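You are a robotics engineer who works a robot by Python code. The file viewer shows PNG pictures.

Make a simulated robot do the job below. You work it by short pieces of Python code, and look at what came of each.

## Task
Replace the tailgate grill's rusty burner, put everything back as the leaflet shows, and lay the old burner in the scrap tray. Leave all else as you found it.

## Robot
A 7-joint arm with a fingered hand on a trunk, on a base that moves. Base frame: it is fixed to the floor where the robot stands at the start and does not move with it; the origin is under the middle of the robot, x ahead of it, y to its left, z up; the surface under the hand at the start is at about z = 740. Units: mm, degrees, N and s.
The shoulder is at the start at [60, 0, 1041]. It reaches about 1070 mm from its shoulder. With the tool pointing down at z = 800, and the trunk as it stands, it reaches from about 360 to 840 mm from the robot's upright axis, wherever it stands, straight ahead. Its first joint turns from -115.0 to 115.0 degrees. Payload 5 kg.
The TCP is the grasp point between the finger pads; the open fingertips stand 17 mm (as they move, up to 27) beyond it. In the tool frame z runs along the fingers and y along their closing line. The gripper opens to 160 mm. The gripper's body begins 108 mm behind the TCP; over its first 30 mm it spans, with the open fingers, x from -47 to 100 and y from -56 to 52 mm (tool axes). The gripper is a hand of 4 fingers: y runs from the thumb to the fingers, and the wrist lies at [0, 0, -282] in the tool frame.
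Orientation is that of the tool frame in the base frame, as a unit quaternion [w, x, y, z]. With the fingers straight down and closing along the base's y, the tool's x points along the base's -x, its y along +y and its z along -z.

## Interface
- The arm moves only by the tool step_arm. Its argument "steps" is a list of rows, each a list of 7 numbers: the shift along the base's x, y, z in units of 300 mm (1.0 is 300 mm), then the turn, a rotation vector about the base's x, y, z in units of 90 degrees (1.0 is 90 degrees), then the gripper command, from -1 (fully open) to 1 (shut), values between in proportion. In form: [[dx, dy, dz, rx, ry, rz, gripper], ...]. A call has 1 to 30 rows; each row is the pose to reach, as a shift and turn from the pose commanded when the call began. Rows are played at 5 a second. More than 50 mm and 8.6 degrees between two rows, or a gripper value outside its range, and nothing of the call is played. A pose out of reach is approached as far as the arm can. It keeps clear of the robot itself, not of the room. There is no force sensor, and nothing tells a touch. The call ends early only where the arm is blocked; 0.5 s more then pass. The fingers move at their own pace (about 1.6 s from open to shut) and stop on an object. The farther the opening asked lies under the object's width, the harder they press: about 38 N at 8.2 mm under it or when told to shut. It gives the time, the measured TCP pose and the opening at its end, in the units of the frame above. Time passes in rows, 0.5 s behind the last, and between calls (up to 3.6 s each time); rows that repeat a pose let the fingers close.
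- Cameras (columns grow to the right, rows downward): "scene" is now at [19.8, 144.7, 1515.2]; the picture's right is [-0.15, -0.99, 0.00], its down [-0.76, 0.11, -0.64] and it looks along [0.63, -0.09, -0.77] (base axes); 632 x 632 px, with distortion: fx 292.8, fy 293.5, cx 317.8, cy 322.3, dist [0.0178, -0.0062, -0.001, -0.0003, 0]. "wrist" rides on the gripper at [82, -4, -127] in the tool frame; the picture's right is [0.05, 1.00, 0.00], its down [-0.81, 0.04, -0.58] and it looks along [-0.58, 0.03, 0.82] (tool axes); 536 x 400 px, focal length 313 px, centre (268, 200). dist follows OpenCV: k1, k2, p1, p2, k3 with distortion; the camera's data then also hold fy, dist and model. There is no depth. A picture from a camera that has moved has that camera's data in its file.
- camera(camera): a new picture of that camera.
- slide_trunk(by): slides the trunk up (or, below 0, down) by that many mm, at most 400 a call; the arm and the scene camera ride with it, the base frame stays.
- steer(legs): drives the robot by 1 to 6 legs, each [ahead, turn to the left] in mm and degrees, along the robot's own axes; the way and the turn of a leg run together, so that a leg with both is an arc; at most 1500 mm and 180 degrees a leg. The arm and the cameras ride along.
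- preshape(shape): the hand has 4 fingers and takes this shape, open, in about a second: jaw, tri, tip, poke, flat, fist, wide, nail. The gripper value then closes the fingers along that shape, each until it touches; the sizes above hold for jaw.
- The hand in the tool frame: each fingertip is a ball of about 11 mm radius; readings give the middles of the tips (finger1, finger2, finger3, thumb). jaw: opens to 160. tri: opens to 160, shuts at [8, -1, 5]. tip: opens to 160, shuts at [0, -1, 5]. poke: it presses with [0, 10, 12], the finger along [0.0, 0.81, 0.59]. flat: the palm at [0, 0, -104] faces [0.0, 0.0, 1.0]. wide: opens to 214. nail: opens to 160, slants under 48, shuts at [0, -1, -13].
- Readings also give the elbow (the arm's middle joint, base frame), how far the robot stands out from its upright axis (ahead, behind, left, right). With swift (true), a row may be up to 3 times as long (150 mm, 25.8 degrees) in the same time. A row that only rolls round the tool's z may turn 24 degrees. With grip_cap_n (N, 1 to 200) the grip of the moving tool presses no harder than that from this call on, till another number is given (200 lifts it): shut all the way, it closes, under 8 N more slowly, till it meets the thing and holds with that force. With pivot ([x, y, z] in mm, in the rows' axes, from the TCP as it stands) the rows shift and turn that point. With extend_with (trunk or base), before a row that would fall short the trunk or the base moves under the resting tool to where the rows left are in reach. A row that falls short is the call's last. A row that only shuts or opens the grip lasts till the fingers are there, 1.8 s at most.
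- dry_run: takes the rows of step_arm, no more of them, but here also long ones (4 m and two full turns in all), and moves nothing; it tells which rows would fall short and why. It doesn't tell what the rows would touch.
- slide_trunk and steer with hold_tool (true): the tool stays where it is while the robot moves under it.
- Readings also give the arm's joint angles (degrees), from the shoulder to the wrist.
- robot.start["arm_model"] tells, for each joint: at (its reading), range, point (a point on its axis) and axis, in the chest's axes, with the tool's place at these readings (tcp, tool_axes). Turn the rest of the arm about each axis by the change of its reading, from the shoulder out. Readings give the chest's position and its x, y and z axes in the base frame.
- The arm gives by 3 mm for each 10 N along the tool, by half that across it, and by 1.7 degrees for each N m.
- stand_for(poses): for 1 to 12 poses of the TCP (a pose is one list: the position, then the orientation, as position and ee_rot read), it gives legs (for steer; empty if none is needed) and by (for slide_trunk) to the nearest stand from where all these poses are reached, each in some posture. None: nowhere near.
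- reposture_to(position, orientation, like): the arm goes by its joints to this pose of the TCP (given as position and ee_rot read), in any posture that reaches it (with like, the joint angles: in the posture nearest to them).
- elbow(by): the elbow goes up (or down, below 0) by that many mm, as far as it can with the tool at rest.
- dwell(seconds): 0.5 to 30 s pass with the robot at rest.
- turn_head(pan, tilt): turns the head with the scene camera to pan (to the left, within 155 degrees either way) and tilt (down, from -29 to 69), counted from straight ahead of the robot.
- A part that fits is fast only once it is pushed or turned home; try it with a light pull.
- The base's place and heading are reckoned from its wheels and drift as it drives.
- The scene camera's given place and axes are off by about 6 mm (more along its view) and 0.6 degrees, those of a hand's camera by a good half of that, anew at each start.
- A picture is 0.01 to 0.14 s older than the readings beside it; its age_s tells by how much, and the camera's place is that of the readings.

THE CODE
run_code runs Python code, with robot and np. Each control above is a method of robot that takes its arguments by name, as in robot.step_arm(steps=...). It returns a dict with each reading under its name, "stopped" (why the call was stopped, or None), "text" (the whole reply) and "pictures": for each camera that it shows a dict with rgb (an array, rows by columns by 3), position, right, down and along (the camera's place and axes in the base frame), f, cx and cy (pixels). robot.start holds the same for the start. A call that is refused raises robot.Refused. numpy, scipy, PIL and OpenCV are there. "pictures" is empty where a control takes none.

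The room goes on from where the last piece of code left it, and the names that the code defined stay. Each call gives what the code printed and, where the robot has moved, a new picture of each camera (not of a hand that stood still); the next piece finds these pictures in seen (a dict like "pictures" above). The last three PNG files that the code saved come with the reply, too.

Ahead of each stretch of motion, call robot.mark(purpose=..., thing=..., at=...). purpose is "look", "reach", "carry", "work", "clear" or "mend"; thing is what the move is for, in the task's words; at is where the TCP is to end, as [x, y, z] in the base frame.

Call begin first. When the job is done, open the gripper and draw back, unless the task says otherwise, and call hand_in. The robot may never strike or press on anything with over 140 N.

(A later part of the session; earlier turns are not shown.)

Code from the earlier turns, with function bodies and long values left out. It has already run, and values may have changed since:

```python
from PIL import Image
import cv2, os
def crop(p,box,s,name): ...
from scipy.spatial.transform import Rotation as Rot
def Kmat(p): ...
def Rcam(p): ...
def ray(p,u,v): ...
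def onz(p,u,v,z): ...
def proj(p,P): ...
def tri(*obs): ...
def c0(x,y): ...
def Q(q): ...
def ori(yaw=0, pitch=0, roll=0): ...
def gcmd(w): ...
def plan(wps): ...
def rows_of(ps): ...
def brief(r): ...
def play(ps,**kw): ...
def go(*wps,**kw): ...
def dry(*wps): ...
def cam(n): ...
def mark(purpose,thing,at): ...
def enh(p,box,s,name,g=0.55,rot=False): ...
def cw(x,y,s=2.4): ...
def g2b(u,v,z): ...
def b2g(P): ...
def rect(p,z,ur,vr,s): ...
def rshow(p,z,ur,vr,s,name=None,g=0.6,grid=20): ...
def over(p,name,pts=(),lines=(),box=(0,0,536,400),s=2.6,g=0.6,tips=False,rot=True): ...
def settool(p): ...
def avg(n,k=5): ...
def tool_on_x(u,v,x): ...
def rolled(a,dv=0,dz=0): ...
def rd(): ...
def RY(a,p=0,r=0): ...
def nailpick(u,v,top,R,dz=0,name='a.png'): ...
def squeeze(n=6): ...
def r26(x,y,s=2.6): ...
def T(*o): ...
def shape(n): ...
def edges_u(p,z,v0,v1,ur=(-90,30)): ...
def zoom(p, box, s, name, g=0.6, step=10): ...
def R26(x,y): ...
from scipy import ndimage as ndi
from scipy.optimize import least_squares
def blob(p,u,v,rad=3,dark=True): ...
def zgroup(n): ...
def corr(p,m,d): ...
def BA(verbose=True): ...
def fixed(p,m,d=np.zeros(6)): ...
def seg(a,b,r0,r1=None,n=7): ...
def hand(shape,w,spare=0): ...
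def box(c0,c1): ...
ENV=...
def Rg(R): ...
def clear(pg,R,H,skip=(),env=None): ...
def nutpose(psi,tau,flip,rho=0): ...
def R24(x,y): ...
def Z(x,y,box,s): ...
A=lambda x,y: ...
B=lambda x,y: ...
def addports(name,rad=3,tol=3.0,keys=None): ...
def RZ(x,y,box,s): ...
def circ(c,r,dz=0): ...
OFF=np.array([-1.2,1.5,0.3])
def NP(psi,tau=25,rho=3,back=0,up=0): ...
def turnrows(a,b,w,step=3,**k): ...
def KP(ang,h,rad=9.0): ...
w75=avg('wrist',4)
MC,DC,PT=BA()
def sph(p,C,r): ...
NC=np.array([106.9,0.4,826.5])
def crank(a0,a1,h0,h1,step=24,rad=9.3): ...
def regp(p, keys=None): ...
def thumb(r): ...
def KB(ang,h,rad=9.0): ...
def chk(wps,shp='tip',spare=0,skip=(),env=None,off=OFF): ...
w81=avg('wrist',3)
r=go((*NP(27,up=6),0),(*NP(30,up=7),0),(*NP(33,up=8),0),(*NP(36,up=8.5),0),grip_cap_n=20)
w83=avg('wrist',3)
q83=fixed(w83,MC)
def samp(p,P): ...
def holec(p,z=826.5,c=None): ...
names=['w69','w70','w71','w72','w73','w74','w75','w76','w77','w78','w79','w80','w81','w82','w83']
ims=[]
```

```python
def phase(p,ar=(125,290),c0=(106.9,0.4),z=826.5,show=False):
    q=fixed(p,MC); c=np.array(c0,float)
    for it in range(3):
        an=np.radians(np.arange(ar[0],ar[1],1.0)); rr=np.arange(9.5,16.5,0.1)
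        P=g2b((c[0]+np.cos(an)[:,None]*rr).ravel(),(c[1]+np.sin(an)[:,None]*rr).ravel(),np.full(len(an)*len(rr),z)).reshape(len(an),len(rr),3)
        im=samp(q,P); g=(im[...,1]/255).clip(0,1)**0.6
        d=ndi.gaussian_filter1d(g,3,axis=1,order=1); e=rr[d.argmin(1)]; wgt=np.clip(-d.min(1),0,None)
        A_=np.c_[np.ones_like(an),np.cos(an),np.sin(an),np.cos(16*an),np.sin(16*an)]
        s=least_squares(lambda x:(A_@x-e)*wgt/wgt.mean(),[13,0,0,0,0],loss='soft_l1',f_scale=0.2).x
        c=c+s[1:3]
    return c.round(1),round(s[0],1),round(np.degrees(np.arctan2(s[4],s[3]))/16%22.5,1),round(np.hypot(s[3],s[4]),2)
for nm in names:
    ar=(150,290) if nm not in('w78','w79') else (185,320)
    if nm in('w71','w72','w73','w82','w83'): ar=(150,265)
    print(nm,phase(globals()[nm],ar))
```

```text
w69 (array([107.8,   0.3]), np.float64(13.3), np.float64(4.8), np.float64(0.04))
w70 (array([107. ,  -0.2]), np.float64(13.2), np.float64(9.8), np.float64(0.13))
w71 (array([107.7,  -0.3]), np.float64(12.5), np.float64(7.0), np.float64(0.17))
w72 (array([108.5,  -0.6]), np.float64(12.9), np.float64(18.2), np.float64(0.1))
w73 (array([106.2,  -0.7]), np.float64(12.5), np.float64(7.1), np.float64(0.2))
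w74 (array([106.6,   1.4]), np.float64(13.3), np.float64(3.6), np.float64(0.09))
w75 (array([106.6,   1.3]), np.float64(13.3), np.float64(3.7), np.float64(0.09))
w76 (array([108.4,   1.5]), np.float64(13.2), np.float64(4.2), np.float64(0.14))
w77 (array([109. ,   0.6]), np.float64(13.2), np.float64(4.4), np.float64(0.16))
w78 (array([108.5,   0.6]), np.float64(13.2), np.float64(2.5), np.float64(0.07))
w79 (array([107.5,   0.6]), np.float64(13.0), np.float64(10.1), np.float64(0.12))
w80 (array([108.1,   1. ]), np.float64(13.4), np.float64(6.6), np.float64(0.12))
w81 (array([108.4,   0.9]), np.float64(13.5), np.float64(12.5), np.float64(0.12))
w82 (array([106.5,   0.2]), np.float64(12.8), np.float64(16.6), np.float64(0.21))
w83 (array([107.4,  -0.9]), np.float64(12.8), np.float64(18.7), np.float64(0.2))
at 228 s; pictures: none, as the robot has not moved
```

```python
RK=RY(55,0,12)
CO=np.array([0.,0,0])
pK=KB(55,6,10)
pB,RB=NP(36,back=20,up=8); pA=(pK+pB)/2; pA[2]=880; RA=Rot.from_rotvec((RB*RK.inv()).as_rotvec()*0.5)*RK
wp=[(None,None,36),(pB,RB,44,20),(pA,RA,110,14,7),(pK+[0,0,12],RK,160,14,7),(pK,RK,160,12)]
chk(wp)
for a in range(0,360,45): print(a,clear(KP(a,0,11),RY(55,0,9),hand('tip',160),()))
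dry((pK,RK))
```

```text
[105.3  -2.  835.8] 36 (4.7, 'f2', 'tube0')
[ 99.1  -7.8 853.4] 44 (9.5, 'f2', 'tube0')
[ 91.8   0.5 860. ] 60 (11.4, 'th', 'pegb0-1')
[ 84.5   8.8 866.7] 77 (13.4, 'th', 'pegb0-1')
[ 77.1  17.1 873.3] 94 (15.1, 'th', 'gl_b')
[ 69.8  25.3 880. ] 110 (16.1, 'th', 'gl_b')
[ 62.5  33.6 880.2] 122 (17.9, 'th', 'gl_b')
[ 55.1  41.9 880.4] 135 (18.8, 'th', 'tl_b')
[ 47.8  50.2 880.6] 148 (18.0, 'th', 'tl_b')
[ 40.5  58.5 880.7] 160 (17.4, 'th', 'tl_b')
[ 40.5  58.5 868.7] 160 (16.0, 'th', 'tl_b')
0 (9.4, 'th', 'tl_b')
45 (12.6, 'th', 'tl_b')
90 (15.7, 'th', 'tube0')
135 (8.8, 'th', 'tube0')
180 (6.1, 'th', 'tube0')
225 (8.8, 'th', 'tube0')
270 (15.7, 'th', 'tube0')
315 (12.6, 'th', 'tl_b')
every row is in reach
fingertips at the last pose, as now bent (base frame): [[577.0, 163.0, 884.0], [651.0, 136.0, 867.0], [616.0, 208.0, 884.0], [681.0, 108.0, 861.0]]
at 228 s; pictures: scene, wrist
```

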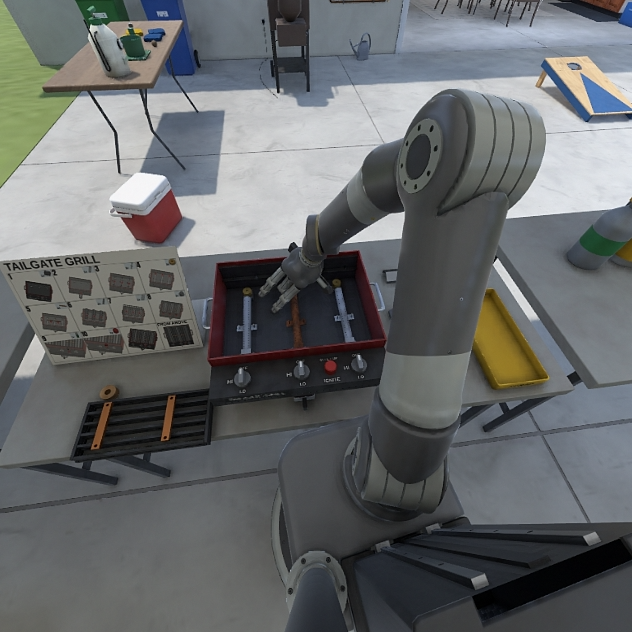

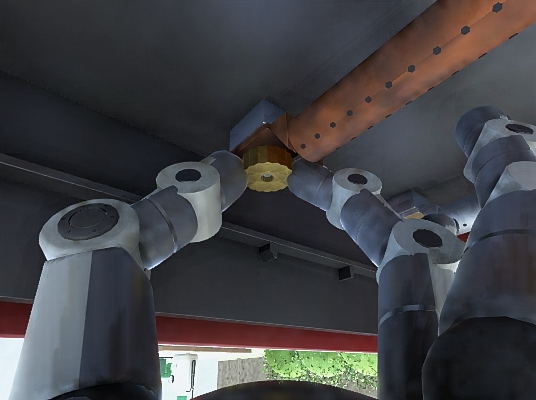

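```python
mark('work','thumb nut of the rusty burner',KB(55,-14,10))
r=go((None,None,36),(None,None,38),(pB,RB,44,20),(pA,RA,110,14,7),(pK+[0,0,12],RK,160,14,7),(KB(55,2,10),RK,160,8),grip_cap_n=200); thumb(r)
CO=np.array([-4.,1,0])
r=go((KB(55,-14,10),RK,160,4.5)); thumb(r)
w84=avg('wrist',3); print(phase(w84,(150,290)))
rshow(regp(w84),826.5,(85,125),(-20,20),14,'a.png',grid=10);
```

```text
t 232.3 pos [666.2, 122.1, 865.7] err [0.3 2.4 1. ] roterr [-0.2 -0.1 -0.1] w 159.2 J [10.8, 31.8, 25.3, 99.6, -22.8, 68.2, -141.9]  
thumb [113.6  10.1 842.4] rad 11.8 ang 55.0 tip [-0.5, -91.9, 4.6]
t 233.5 pos [663.0, 124.3, 854.4] err [1.  3.1 5.7] roterr [-1.9 -2.5  0. ] w 159.2 J [9.5, 30.9, 24.7, 102.2, -23.4, 63.7, -138.5]  
thumb [114.1   9.5 837.1] rad 11.6 ang 51.0 tip [-0.5, -95.2, 2.6]
(array([107.7,   1.1]), np.float64(13.2), np.float64(15.8), np.float64(0.14))
19 [-0.5 -0.1  0.2  0.   0.  -0.1] 12.6
at 233 s; pictures: scene, wrist, a.png
```

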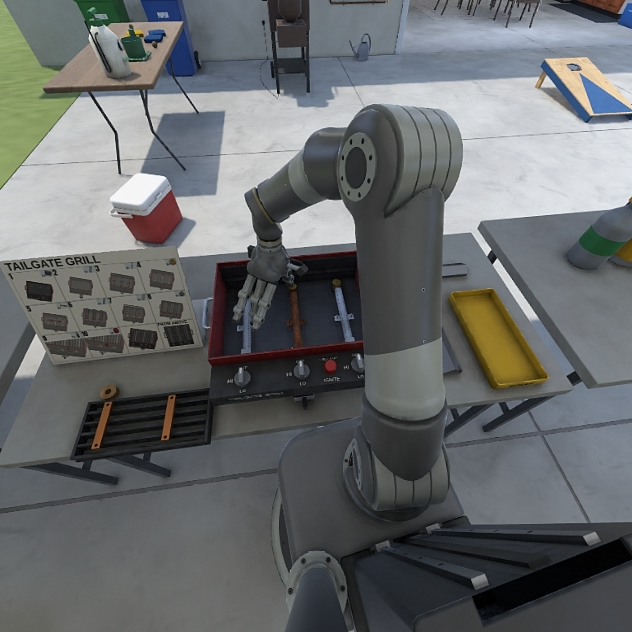

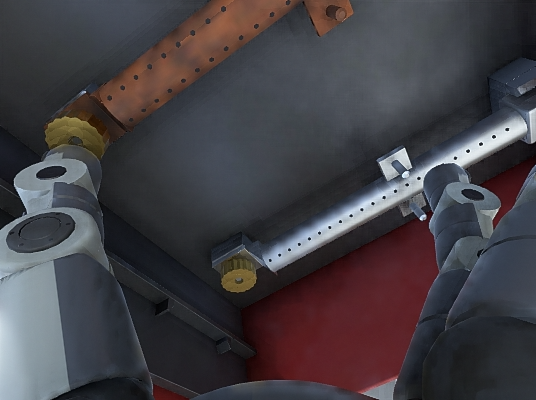

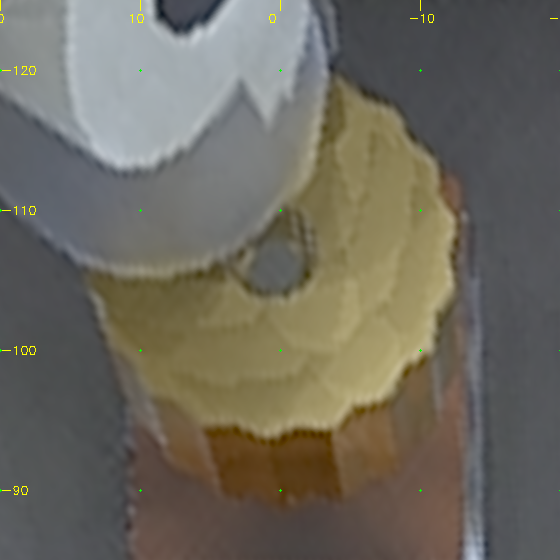

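```python
r=go(*crank(55,100,-14,-14,step=15,rad=11)); thumb(r)
w85=avg('wrist',3); print(phase(w85,(185,320)))
r=go(*crank(100,111,-14,-14,step=15,rad=11)); thumb(r)
w86=avg('wrist',3); print(phase(w86,(185,320)))
a=np.hstack([rshow(regp(p),826.5,(85,125),(-20,20),11,grid=10) for p in (w84,w85,w86)]); Image.fromarray(a).save('a.png')
```

```text
t 234.6 pos [660.3, 125.3, 855.4] err [5.5 0.5 6.7] roterr [-1.8 -2.7  0.2] w 159.3 J [9.5, 30.4, 25.0, 103.2, -23.1, 62.9, -138.3]  
thumb [112.5   8.6 838.8] rad 9.9 ang 56.0 tip [0.5, -96.9, 1.8]
(array([109.1,   1.3]), np.float64(13.1), np.float64(14.1), np.float64(0.14))
t 235.3 pos [658.4, 125.6, 855.7] err [5.7 1.1 7. ] roterr [-1.9 -3.   0.7] w 159.3 J [9.6, 29.9, 25.0, 103.7, -23.0, 62.5, -138.3]  
thumb [108.7  11.6 837.2] rad 11.3 ang 81.0 tip [0.0, -94.0, 4.7]
(array([108.1,   0.9]), np.float64(13.0), np.float64(12.5), np.float64(0.13))
19 [-0.5 -0.1  0.2  0.   0.  -0.1] 12.6
5 [-1.6 -0.1 -0.6  0.  -0.   0.1] 2.7
20 [-0.6  0.  -0.2  0.   0.  -0.1] 14.6
at 235 s; pictures: scene, wrist, a.png
```

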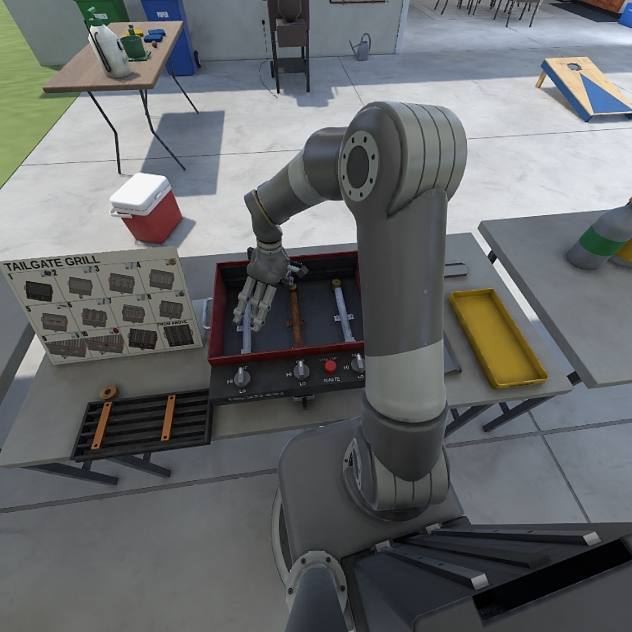

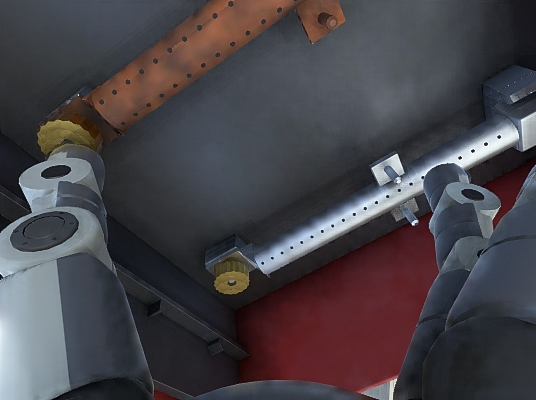

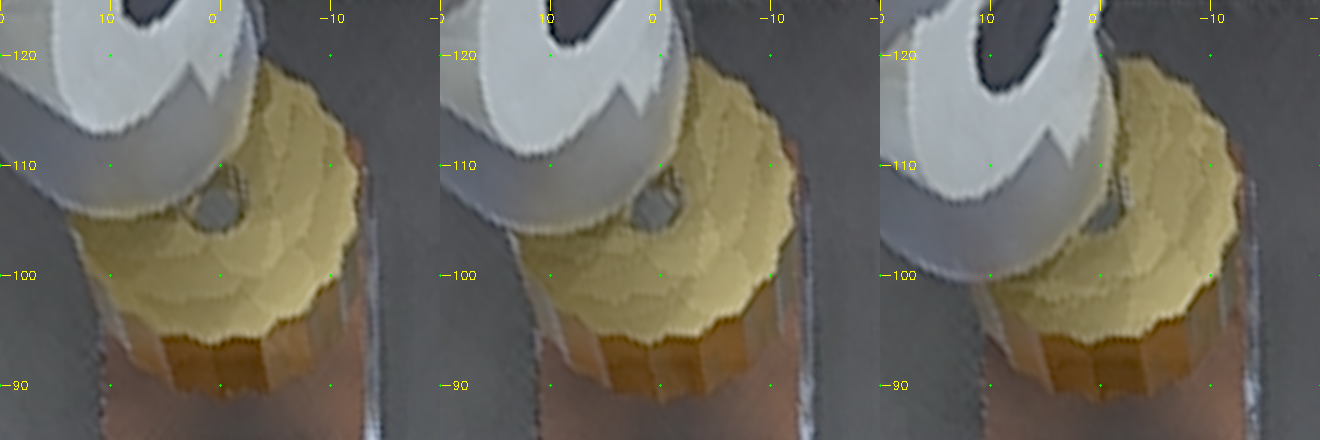

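```python
r=go(*crank(111,150,-14,-14,step=15,rad=11.5)); thumb(r)
w87=avg('wrist',3); print(phase(w87,(215,330)))
r=go(*crank(150,330,-14,-14,step=18,rad=11.5)); thumb(r)
w88=avg('wrist',3)
r=go(*crank(330,435,-14,-13.5,step=18,rad=11.5)); thumb(r)
w89=avg('wrist',3); print(phase(w89,(150,290)))
a=np.hstack([rshow(regp(p),826.5,(85,125),(-20,20),9,grid=10) for p in (w84,w87,w88,w89)]); Image.fromarray(a).save('a.png')
```

```text
t 236.2 pos [652.5, 123.9, 855.6] err [6.4 3.1 6.9] roterr [-1.7 -3.3  1.3] w 159.1 J [10.2, 29.1, 25.4, 105.1, -22.6, 61.6, -138.9]  
thumb [102.1  11.7 838.6] rad 12.3 ang 113.0 tip [-0.6, -91.6, 3.7]
(array([108.4,   1.5]), np.float64(13.1), np.float64(17.0), np.float64(0.13))
t 238.7 pos [662.0, 116.1, 858.4] err [-2.4  9.3  9.7] roterr [-1.8 -3.1  0.6] w 156.1 J [10.7, 30.2, 25.0, 102.8, -23.3, 63.5, -139.8]  
thumb [104.2   9.7 838.9] rad 9.7 ang 106.0 tip [-0.7, -82.6, 7.4]
t 240.4 pos [659.2, 125.9, 854.7] err [-0.5  1.4  5.5] roterr [-1.5 -1.7 -0.7] w 159.6 J [9.7, 31.0, 25.0, 102.4, -23.0, 64.1, -138.0]  
thumb [114.4   5.8 838.6] rad 9.2 ang 36.0 tip [-0.3, -101.1, -1.0]
(array([109.1,   1.6]), np.float64(13.4), np.float64(20.9), np.float64(0.17))
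19 [-0.5 -0.1  0.2  0.   0.  -0.1] 12.6
22 [-0.5 -0.6 -0.5  0.1  0.1 -0.1] 16.6
3 [-1.4  0.6 -0.6  0.   0.  -0. ] 1.3
10 [-1.5 -0.4 -0.2  0.   0.   0. ] 4.5
at 240 s; pictures: scene, wrist, a.png
```

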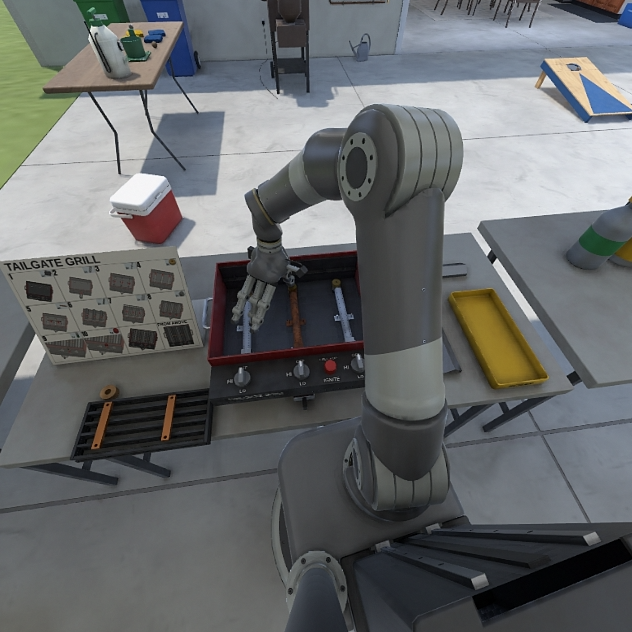

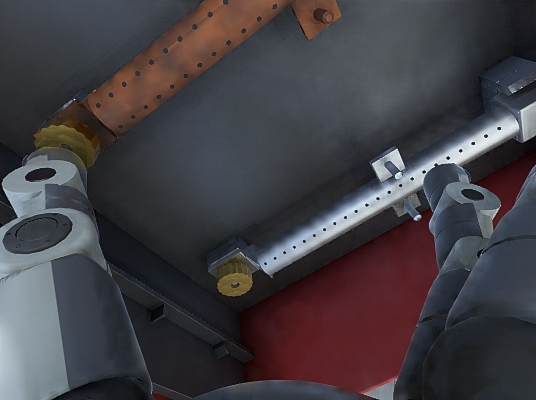

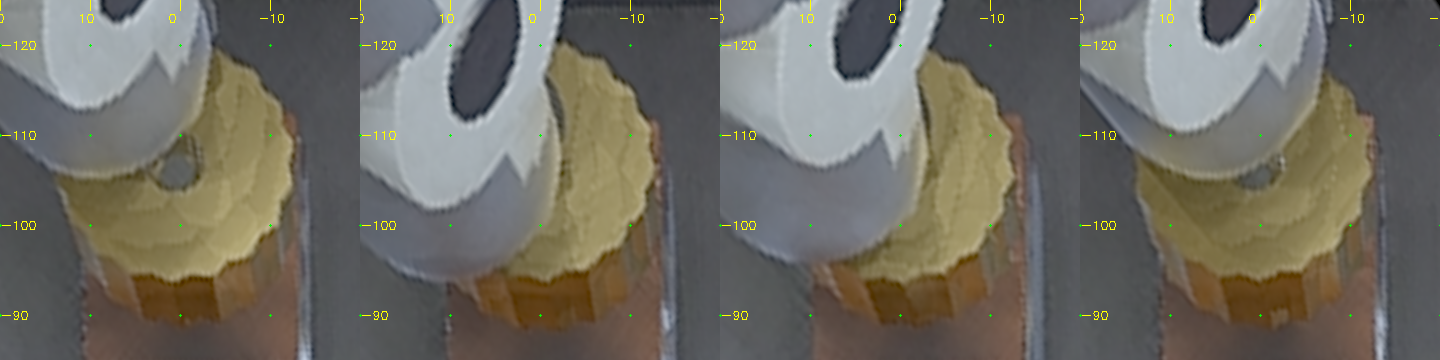

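```python
a=np.hstack([zoom(w81,(225,100,325,210),6,None),zoom(w83,(225,90,325,200),6,None)]); Image.fromarray(a).save('a.png')
a=np.hstack([zoom(w75,(55,70,155,180),6,None),zoom(w75,(205,215,305,325),6,None)]); Image.fromarray(a).save('b.png')
zoom(w83,(130,90,536,330),3.3,'c.png',step=20);
```

```text
at 240 s; pictures: a.png, b.png, c.png
```

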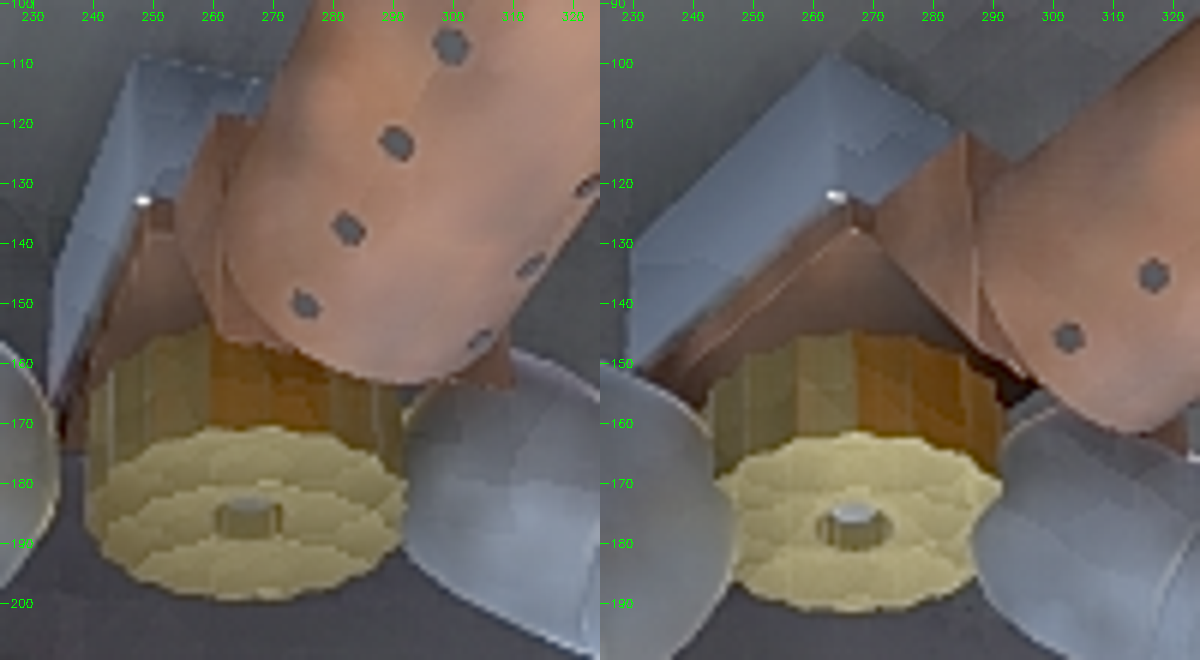

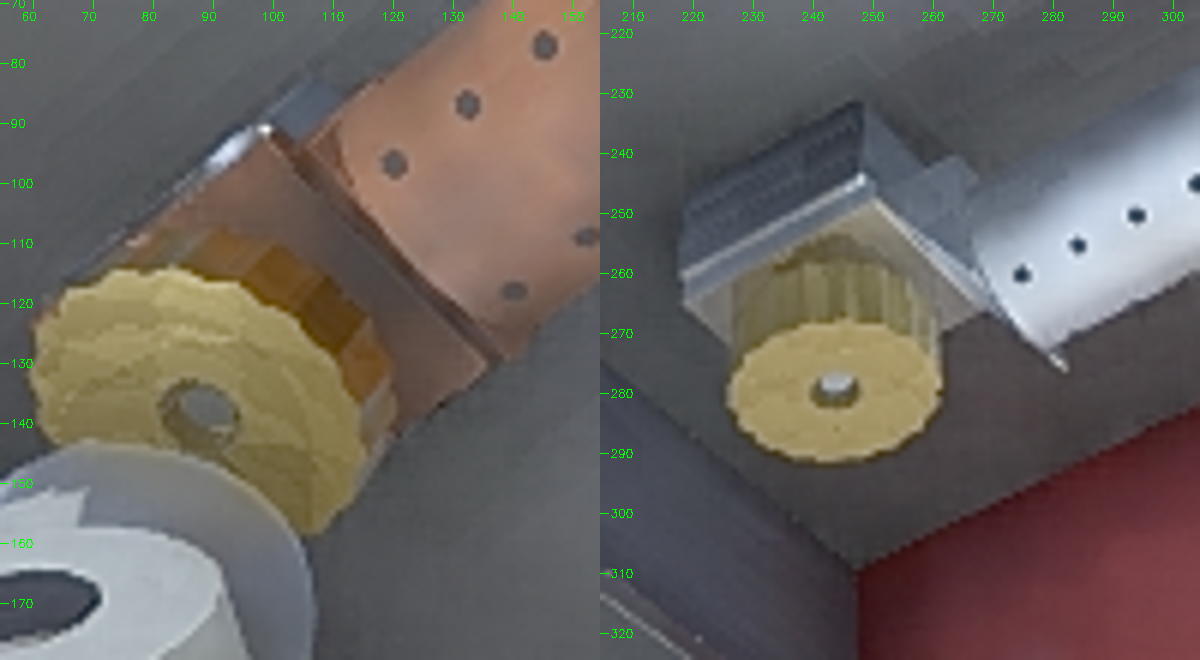

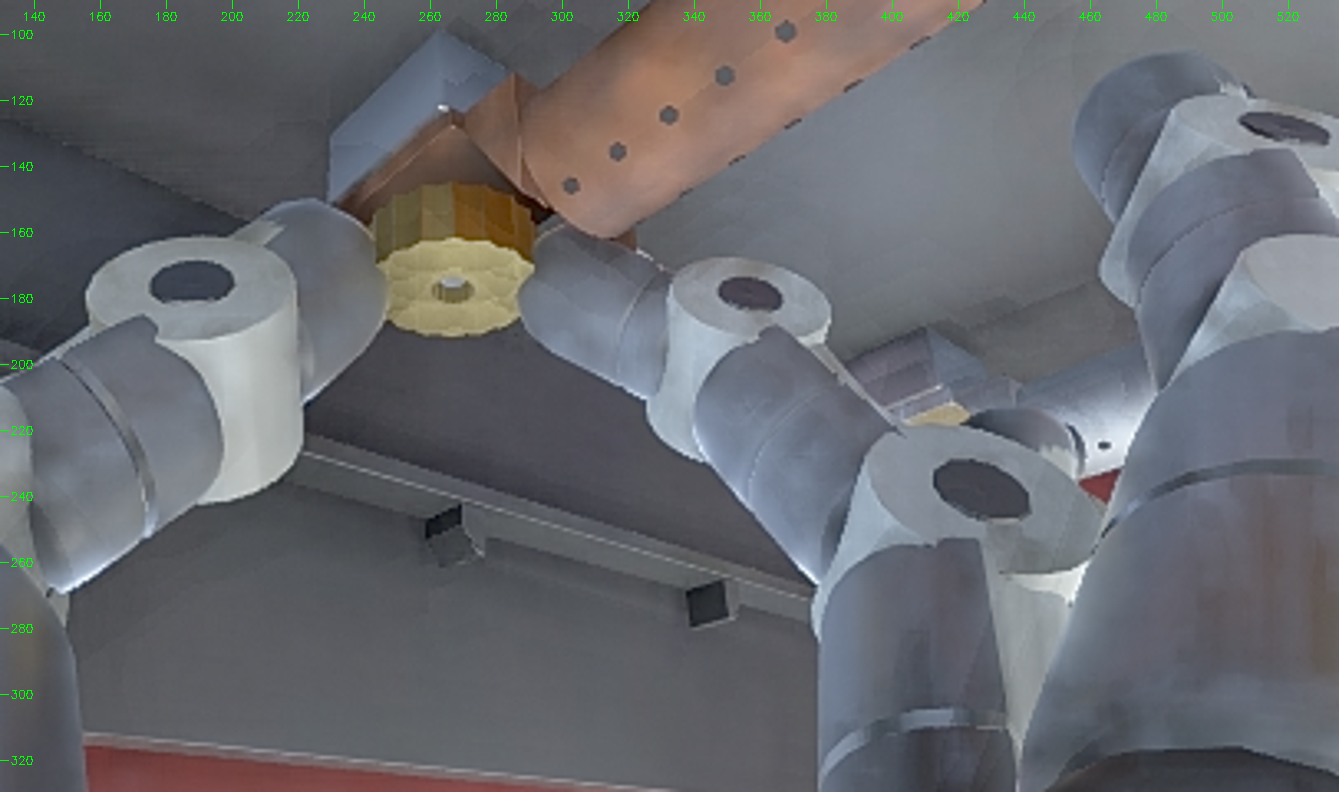

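```python
q81=fixed(w81,MC,np.array([-0.4,0.2,0.3,0,0,0])); q83=fixed(w83,MC,np.array([0,0.8,0,0,0,0])); q75=regp(w75)
print('topR',T((q81,260.5,155.5),(q83,287,146.5)))
print('botR',T((q81,261,118.5),(q83,285.5,111.5)))
print('topL',T((q81,310,164.5),(q83,322.5,166),(q75,139,130)))
print('wedge',T((q81,253.5,134),(q83,270,124)))
print('tabR',T((q81,249,138),(q83,266.5,127.8),(q75,99,92)))
print('tabL',b2g(onz(q75,135.5,130.5,816.5)))
print('left tab rear R',b2g(onz(q75,219,265,816.5)),'front R',b2g(onz(q75,249.5,247,816.5)), 'nut',b2g(onz(q75,243.5,279.5,826.3)))
L=lambda a,b: g2b(*np.linspace(a,b,20).T)
lines=[L((143.5,-150,840),(143.5,200,840)),L((143.5,-150,835),(143.5,200,835)),L((149,-150,887),(149,200,887)),L((156,-150,900),(156,200,900))]
over(q83,'a.png',lines=lines,s=2.4); over(q75,'b.png',lines=lines,s=2.4)
```

```text
19 [ 0.1 -0.7  1.   0.   0.  -0.1] 12.6
topR (array([ 82.1, -10.2, 828.9]), [0.4, 0.4])
botR (array([ 82.3,  -9.8, 808.5]), [0.3, 0.3])
topL (array([ 81.1,  11.1, 829.6]), [0.5, 0.4, 0.2])
wedge (array([ 92.6, -10.1, 808.6]), [0.4, 0.4])
tabR (array([ 91.4, -12.6, 812.8]), [0.3, 0.5, 0.5])
tabL [ 89.3  12.2 816.5]
left tab rear R [117.4 123.8 816.5] front R [ 88.5 122.3 816.5] nut [105.9 139.2 826.3]
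at 240 s; pictures: a.png, b.png
```

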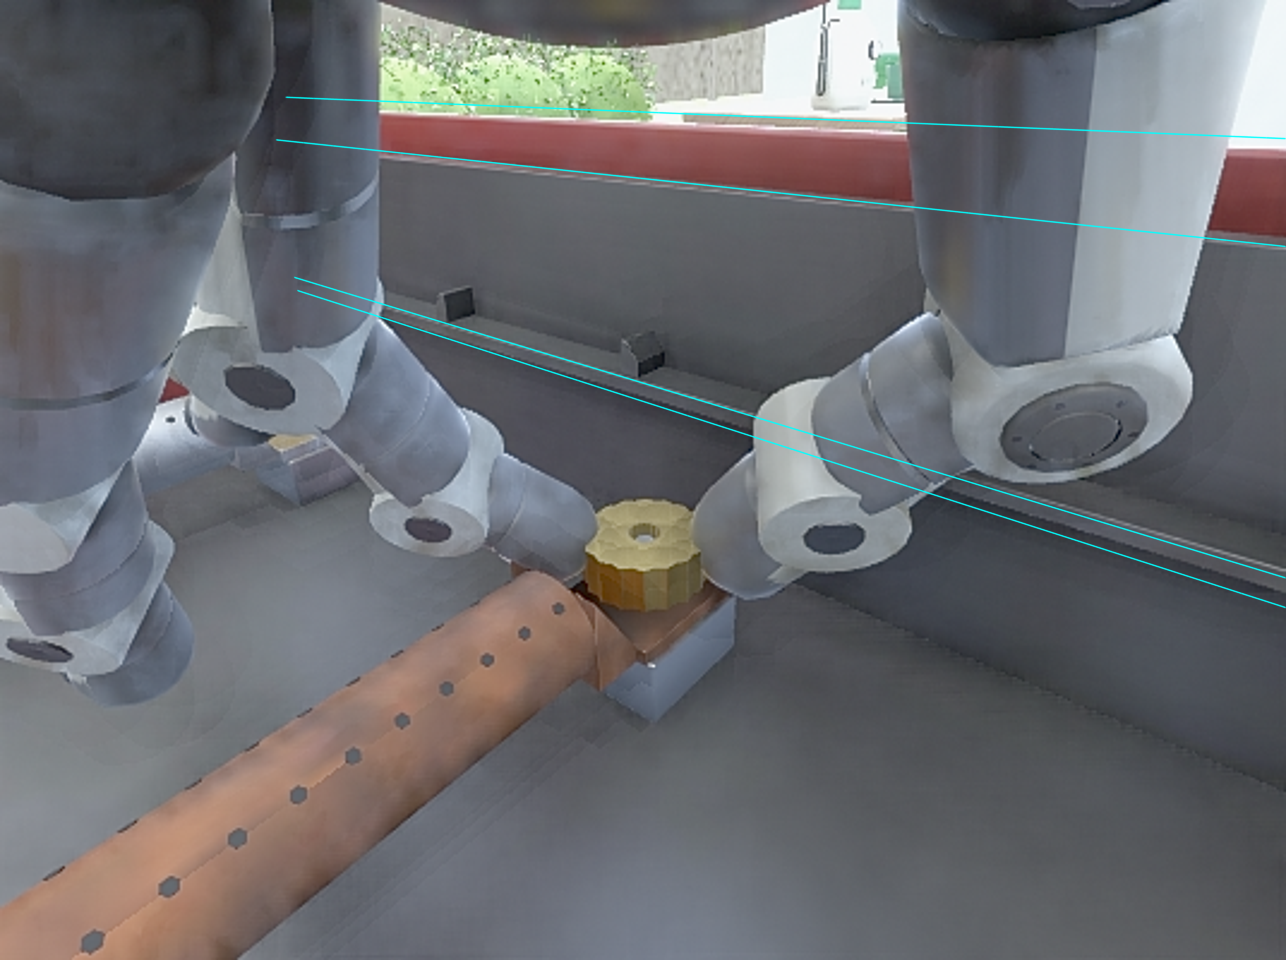

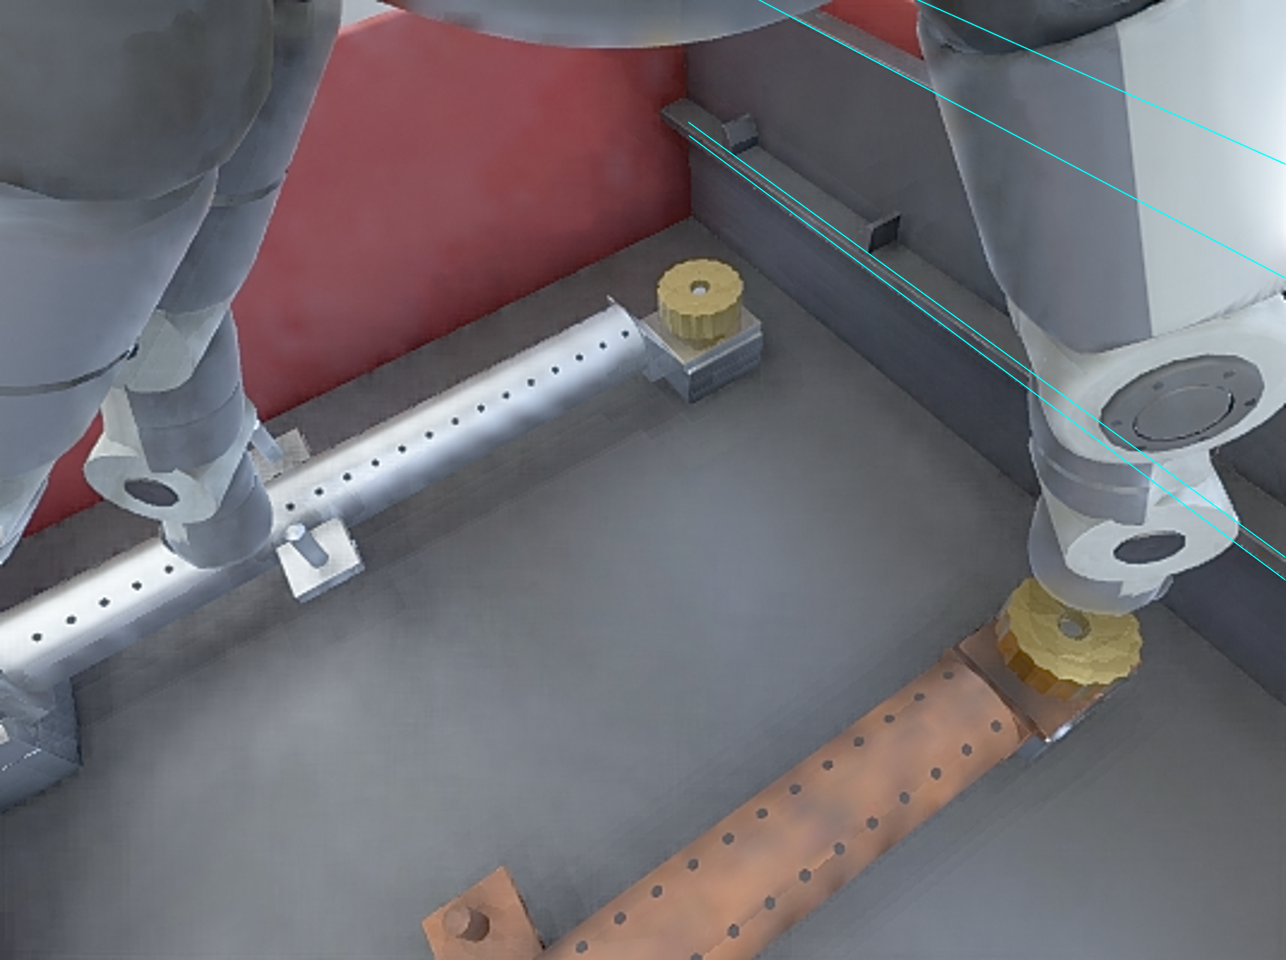

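```python
E3={k:(a.copy(),b.copy()) for k,(a,b) in ENV.items() if not(k.startswith('tube') or k.startswith('post') or k.startswith('nut'))}
E3['tl_b'][0][2]=832
def bx_(a,b): return (np.array(a,float),np.array(b,float))
CYL={}
for v0 in (-140.3,0.4,139.8):
    n=str(round(v0))
    E3['post'+n]=bx_((91,v0-14,789),(121,v0+14,813))
    E3['wedge'+n]=bx_((81,v0-10.8,808),(84,v0+10.8,829.5)); E3['wedgeb'+n]=bx_((81,v0-10.8,808),(88,v0+10.8,822))
    E3['fbox'+n]=bx_((-150,v0-18,789),(-102,v0+18,836))
    for s_ in(-1,1): E3['pin'+n+str(s_)]=bx_((-37,v0+s_*21-10,815),(-17,v0+s_*21+10,826)); E3['pinn'+n+str(s_)]=bx_((-29.5,v0+s_*21-2.5,815),(-24.5,v0+s_*21+2.5,840))
    CYL['tube'+n]=('u',(v0,821),11,(-103,82))
    if abs(v0)>5: CYL['nut'+n]=('z',(106.9,v0),13.3,(813,826.5))
def clear3(pg,R,H,skip=(),env=None,cyl=None,full=False):
    env=E3 if env is None else env; cyl=CYL if cyl is None else cyl
    M=Rg(R).as_matrix(); out=[]
    names_=list(env); A_=np.array([env[n][0] for n in names_]); B_=np.array([env[n][1] for n in names_])
    for k,s in H.items():
        P=pg+s[:,:3]@M.T
        q=np.maximum(A_[:,None]-P,P-B_[:,None]); d=(np.linalg.norm(np.maximum(q,0),axis=2)+np.minimum(q.max(2),0)-s[:,3]).min(1)
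        out+=[(round(float(x),1),k,n) for x,n in zip(d,names_) if (k,n) not in skip and x<60]
        for n,(ax,c,r_,(lo,hi)) in cyl.items():
            if (k,n) in skip: continue
            if ax=='u': rr=np.hypot(P[:,1]-c[0],P[:,2]-c[1])-r_; t=P[:,0]
            else: rr=np.hypot(P[:,0]-c[0],P[:,1]-c[1])-r_; t=P[:,2]
            tt_=np.maximum(lo-t,t-hi); d=np.hypot(np.maximum(rr,0),np.maximum(tt_,0))+np.minimum(np.maximum(rr,tt_),0)-s[:,3]
            out.append((round(float(d.min()),1),k,n))
    out.sort(); return out[:4] if full else (out[0] if out else (99,))
NUT=np.array([106.9,0.4,823.0])
HS=[hand('tip',21,1),hand('tip',30,0.5),hand('tip',30,0)]
res=[]
for tau in (10,15,20,25,30,35,40):
    for rho in (0,3,6,9,12):
        ok=[]
        for psi in range(-16,56,2):
            p_,R_=nutpose(psi,tau,0,rho); ok.append((psi,min(clear3(p_,R_,H) for H in HS)))
        good=[a for a,c in ok if c[0]>=1.0]
        if good:
            lo,hi=good[0],good[-1]; d=dict(ok)
            print(tau,rho,lo,hi,hi-lo,len(good)*2-2,d.get(lo-2),d.get(hi+2))
```

```text
at 240 s; pictures: none, as the robot has not moved
```

```python
for psi in (0,13,25,37):
    p_,R_=nutpose(psi,25,0,3); print(psi,[clear3(p_,R_,H,full=True) for H in HS[:1]])
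```

```text
0 [[(-0.7, 'f3', 'tl_b'), (0.0, 'th', 'post0'), (2.3, 'f2', 'post0'), (2.5, 'f3', 'pegb139-1')]]
13 [[(-0.4, 'th', 'post0'), (1.9, 'f2', 'post0'), (6.7, 'f2', 'wedgeb0'), (10.0, 'f2', 'wedge0')]]
25 [[(-1.3, 'th', 'post0'), (1.0, 'f2', 'post0'), (2.4, 'f2', 'wedgeb0'), (5.3, 'f2', 'wedge0')]]
37 [[(-2.4, 'th', 'post0'), (-2.0, 'f2', 'wedgeb0'), (-0.1, 'f2', 'post0'), (0.1, 'f2', 'wedge0')]]
at 240 s; pictures: none, as the robot has not moved
```

```python
NUT=np.array([106.9,0.4,824.0])
HS=[hand('tip',23,1),hand('tip',31,0.5),hand('tip',31,0)]
SK={('th','post0'),('f2','post0'),('f2','wedgeb0')}
for tau in (10,15,20,25,30,35,40):
    for rho in (0,3,6,9,12):
        ok=[]
        for psi in range(-16,56,2):
            p_,R_=nutpose(psi,tau,0,rho); ok.append((psi,min(clear3(p_,R_,H,SK) for H in HS)))
        good=[a for a,c in ok if c[0]>=0.8]
        if good:
            lo,hi=good[0],good[-1]; d=dict(ok)
            print(tau,rho,'|',lo,hi,hi-lo,len(good)*2-2,d.get(lo-2),d.get(hi+2))
```

```text
10 0 | 10 34 24 24 (0.1, 'f1', 'tube140') (-0.6, 'th', 'gl_b')
10 3 | 4 34 30 30 (-1.1, 'f3', 'tl_b') (-0.9, 'th', 'gl_b')
10 6 | 4 32 28 28 (-0.3, 'f3', 'tl_b') (-0.6, 'th', 'gl_b')
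10 9 | 2 30 28 28 (-1.8, 'f3', 'tl_b') (0.6, 'th', 'tl_b')
10 12 | 0 28 28 28 (-0.6, 'f3', 'tl_b') (0.2, 'th', 'tl_b')
15 0 | 12 36 24 24 (0.1, 'f1', 'tube140') (0.7, 'f2', 'wedge0')
15 3 | 4 36 32 32 (-0.1, 'f3', 'tl_b') (0.4, 'f2', 'wedge0')
15 6 | 2 36 34 34 (-2.0, 'f3', 'tl_b') (-0.5, 'th', 'gl_b')
15 9 | 0 32 32 32 (-1.8, 'f3', 'tl_b') (0.4, 'th', 'tl_b')
15 12 | -2 30 32 32 (0.7, 'f3', 'tl_b') (-0.0, 'th', 'tl_b')
20 0 | 12 36 24 24 (-1.1, 'f1', 'tube140') (0.7, 'f2', 'wedge0')
20 3 | 8 36 28 28 (0.4, 'f1', 'tube140') (0.2, 'f2', 'wedge0')
20 6 | 2 34 32 32 (0.2, 'f3', 'tl_b') (0.6, 'f2', 'wedge0')
20 9 | -2 34 36 36 (-1.1, 'f3', 'tl_b') (0.0, 'f2', 'wedge0')
20 12 | -8 32 40 40 (-1.8, 'f3', 'gl_b') (-0.4, 'th', 'tl_b')
25 0 | 14 36 22 22 (0.2, 'f1', 'tube140') (0.6, 'f2', 'wedge0')
25 3 | 10 36 26 26 (-0.1, 'f1', 'tube140') (-0.0, 'f2', 'wedge0')
25 6 | 0 34 34 34 (-0.3, 'f3', 'tl_b') (0.3, 'f2', 'wedge0')
25 9 | -4 32 36 36 (-0.1, 'f3', 'tl_b') (0.5, 'f2', 'wedge0')
25 12 | -10 30 40 40 (-1.7, 'f3', 'gl_b') (0.7, 'f2', 'wedge0')
30 0 | 14 36 22 22 (0.1, 'f1', 'tube140') (0.5, 'f2', 'wedge0')
30 3 | 12 34 22 22 (0.4, 'f1', 'tube140') (0.7, 'f2', 'wedge0')
30 6 | 6 34 28 28 (0.1, 'f1', 'tube140') (-0.0, 'f2', 'wedge0')
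30 9 | -8 32 40 40 (-0.2, 'f3', 'pegb139-1') (0.1, 'f2', 'wedge0')
30 12 | -12 30 42 42 (-1.4, 'f3', 'back') (0.2, 'f2', 'wedge0')
35 0 | 14 36 22 22 (0.2, 'f1', 'tube140') (0.4, 'f2', 'wedge0')
35 3 | 12 34 22 22 (-0.3, 'f1', 'tube140') (0.5, 'f2', 'wedge0')
35 6 | 8 32 24 24 (-0.5, 'f1', 'tube140') (0.6, 'f2', 'wedge0')
35 9 | 2 30 28 28 (0.7, 'f1', 'tube140') (0.6, 'f2', 'wedge0')
35 12 | -14 28 42 42 (-1.6, 'f3', 'back') (0.6, 'f2', 'wedge0')
40 0 | 14 36 22 22 (0.1, 'f1', 'tube140') (0.3, 'f2', 'wedge0')
40 3 | 12 34 22 22 (-0.5, 'f1', 'tube140') (0.3, 'f2', 'wedge0')
40 6 | 10 32 22 22 (-0.1, 'f1', 'tube140') (0.3, 'f2', 'wedge0')
40 9 | 6 30 24 24 (0.5, 'f1', 'tube140') (0.3, 'f2', 'wedge0')
40 12 | -4 28 32 32 (0.5, 'f1', 'tube140') (0.2, 'f2', 'wedge0')
at 240 s; pictures: none, as the robot has not moved
```

```python
NUT=np.array([106.9,0.4,824.3]); TAU,RHO=25,7
def NQ(psi,up=0,back=0): return NP(psi,TAU,RHO,back,up+0.7)
def chk(wps,shp='tip',spare=0,skip=(),off=OFF,**k):
    for p,R,w in plan(wps):
        print(b2g(p).round(1),round(w),clear3(b2g(p)+off,R,hand(shp,max(w,23) if w<=0 else w,spare),skip,**k))
pB,RB=NQ(8,back=22); p0_=KB(75,12,10); pA=(p0_+pB)/2; pA[2]=880; RA=Rot.from_rotvec((RB*RK.inv()).as_rotvec()*0.55)*RK
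wp=[(p0_,RK,160,13),(pA,RA,90,14,7),(pB,RB,44,14,7),(*NQ(3),38,8)]
chk(wp,skip=SK)
mark('reach','thumb nut of the rusty burner',NQ(3)[0])
r=go(*wp)
w90=avg('wrist',3); q90=regp(w90); print(b2g(w90['tcp']),nutpose(3,TAU,0,RHO)[0],r['fingertips'],phase(w90,(150,265)))
over(q90,'a.png',pts=[g2b(*NC)],lines=[circ(NC,13),circ(NC,13,-13.5)],box=(170,110,370,250),s=6,tips=True)
```

```text
[ 33.5  61.7 862. ] 160 (11.1, 'th', 'wedge0')
[ 33.3  60.9 874.7] 160 (18.3, 'th', 'wedge0')
[ 39.7  54.3 875.8] 146 (19.4, 'th', 'tube0')
[ 46.1  47.8 876.8] 132 (21.3, 'th', 'tube0')
[ 52.5  41.2 877.9] 118 (24.2, 'th', 'tube0')
[ 58.9  34.6 878.9] 104 (26.9, 'th', 'wedge0')
[ 65.2  28.  880. ] 90 (29.3, 'th', 'wedge0')
[ 73.2  19.7 872.3] 78 (25.4, 'th', 'wedge0')
[ 81.2  11.5 864.5] 67 (22.6, 'th', 'wedge0')
[ 89.2   3.3 856.8] 56 (21.5, 'th', 'wedge0')
[ 97.2  -5.  849.1] 44 (16.2, 'f2', 'wedge0')
[100.1  -3.6 842.5] 42 (14.4, 'f2', 'wedge0')
[103.   -2.2 835.9] 40 (12.0, 'f1', 'tube140')
[105.9  -0.8 829.3] 38 (5.0, 'f1', 'tube140')
t 243.7 pos [724.6, 53.1, 827.7] err [ 1.6  0.7 -1.6] roterr [-0.   0.   0.1] w 35.4 J [3.6, 23.2, 8.3, 122.1, 0.0, 11.0, -89.2]  
11 [-1.   0.1 -0.3  0.   0.1  0. ] 9.9
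[106.6   0.4 829. ] [104.7   0.7 828.9] [[30.2, 119.8, -10.8], [-0.3, 23.4, 4.6], [-30.5, 122.0, -11.3], [0.0, -30.5, 3.7]] (array([111.1,   1. ]), np.float64(14.3), np.float64(3.8), np.float64(0.3))
at 244 s; pictures: scene, wrist, a.png
```

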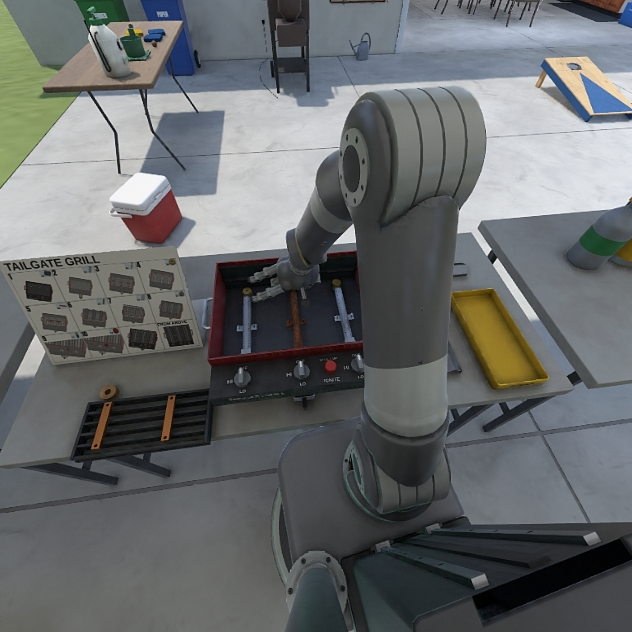

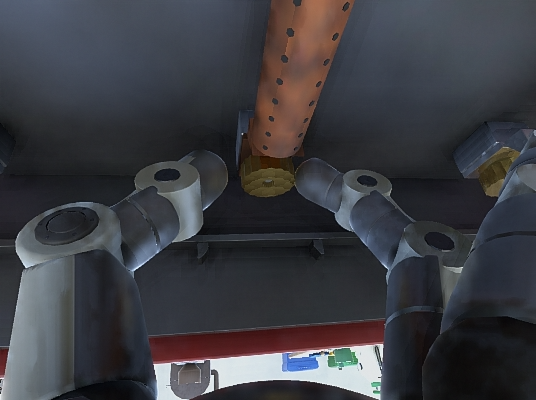

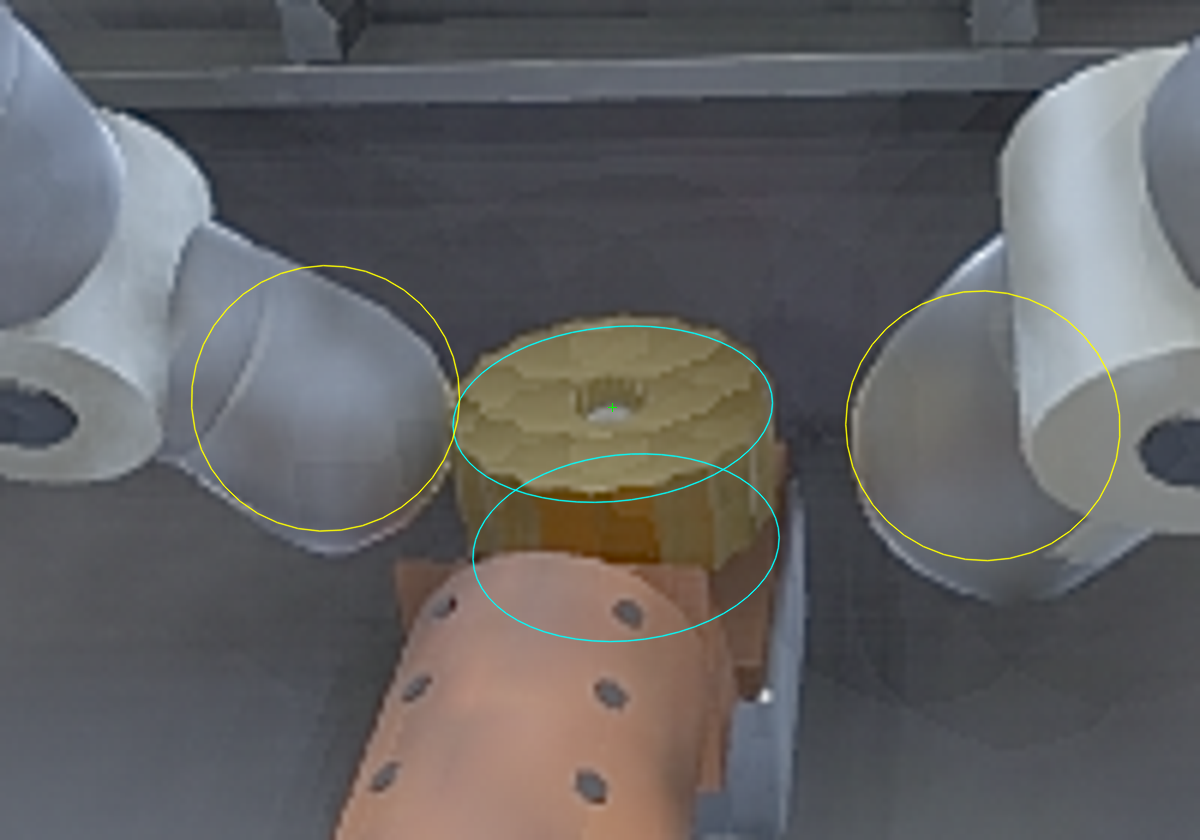

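```python
NUT=np.array([106.4,0.6,824.0])
def arc(a,b,w,up=0,step=6.8):
    n=int(np.ceil(abs(b-a)/step)); return [(*NQ(a+(b-a)*i/n,up),w,None,8.5) for i in range(1,n+1)]
mark('work','thumb nut of the rusty burner',NQ(35)[0])
r=go((*NQ(2),36),(None,None,0)); print(r['fingertips'])
w91=avg('wrist',2); print(phase(w91,(150,265)))
r=go(*arc(2,35,0)); print(r['fingertips'])
w92=avg('wrist',2); print(phase(w92,(150,265)))
a=np.hstack([zoom(p,(215,120,325,220),6,None) for p in (w91,w92)]); Image.fromarray(a).save('a.png')
```

```text
t 245.4 pos [723.1, 53.6, 826.9] err [ 0.5  0.9 -2.1] roterr [-0.   0.2  0.1] w 19.6 J [1.9, 23.1, 6.8, 122.3, 0.0, 10.7, -87.8]  
[[30.0, 113.1, -4.4], [-0.3, 18.8, 5.9], [-29.3, 106.8, -0.3], [0.3, -21.5, 2.3]]
(array([106.9,  -0.4]), np.float64(12.8), np.float64(3.4), np.float64(0.17))
t 246.9 pos [723.6, 53.2, 828.2] err [ 1.   1.8 -0.8] roterr [-0.3 -0.2 -0.2] w 19.1 J [35.0, 31.1, 37.1, 117.0, -3.4, 22.2, -131.5]  
[[29.4, 95.8, 4.1], [-0.3, 18.8, 5.9], [-30.2, 103.2, 2.6], [0.3, -21.5, 2.3]]
(array([107.3,   2. ]), np.float64(12.8), np.float64(14.2), np.float64(0.22))
at 247 s; pictures: scene, wrist, a.png
```

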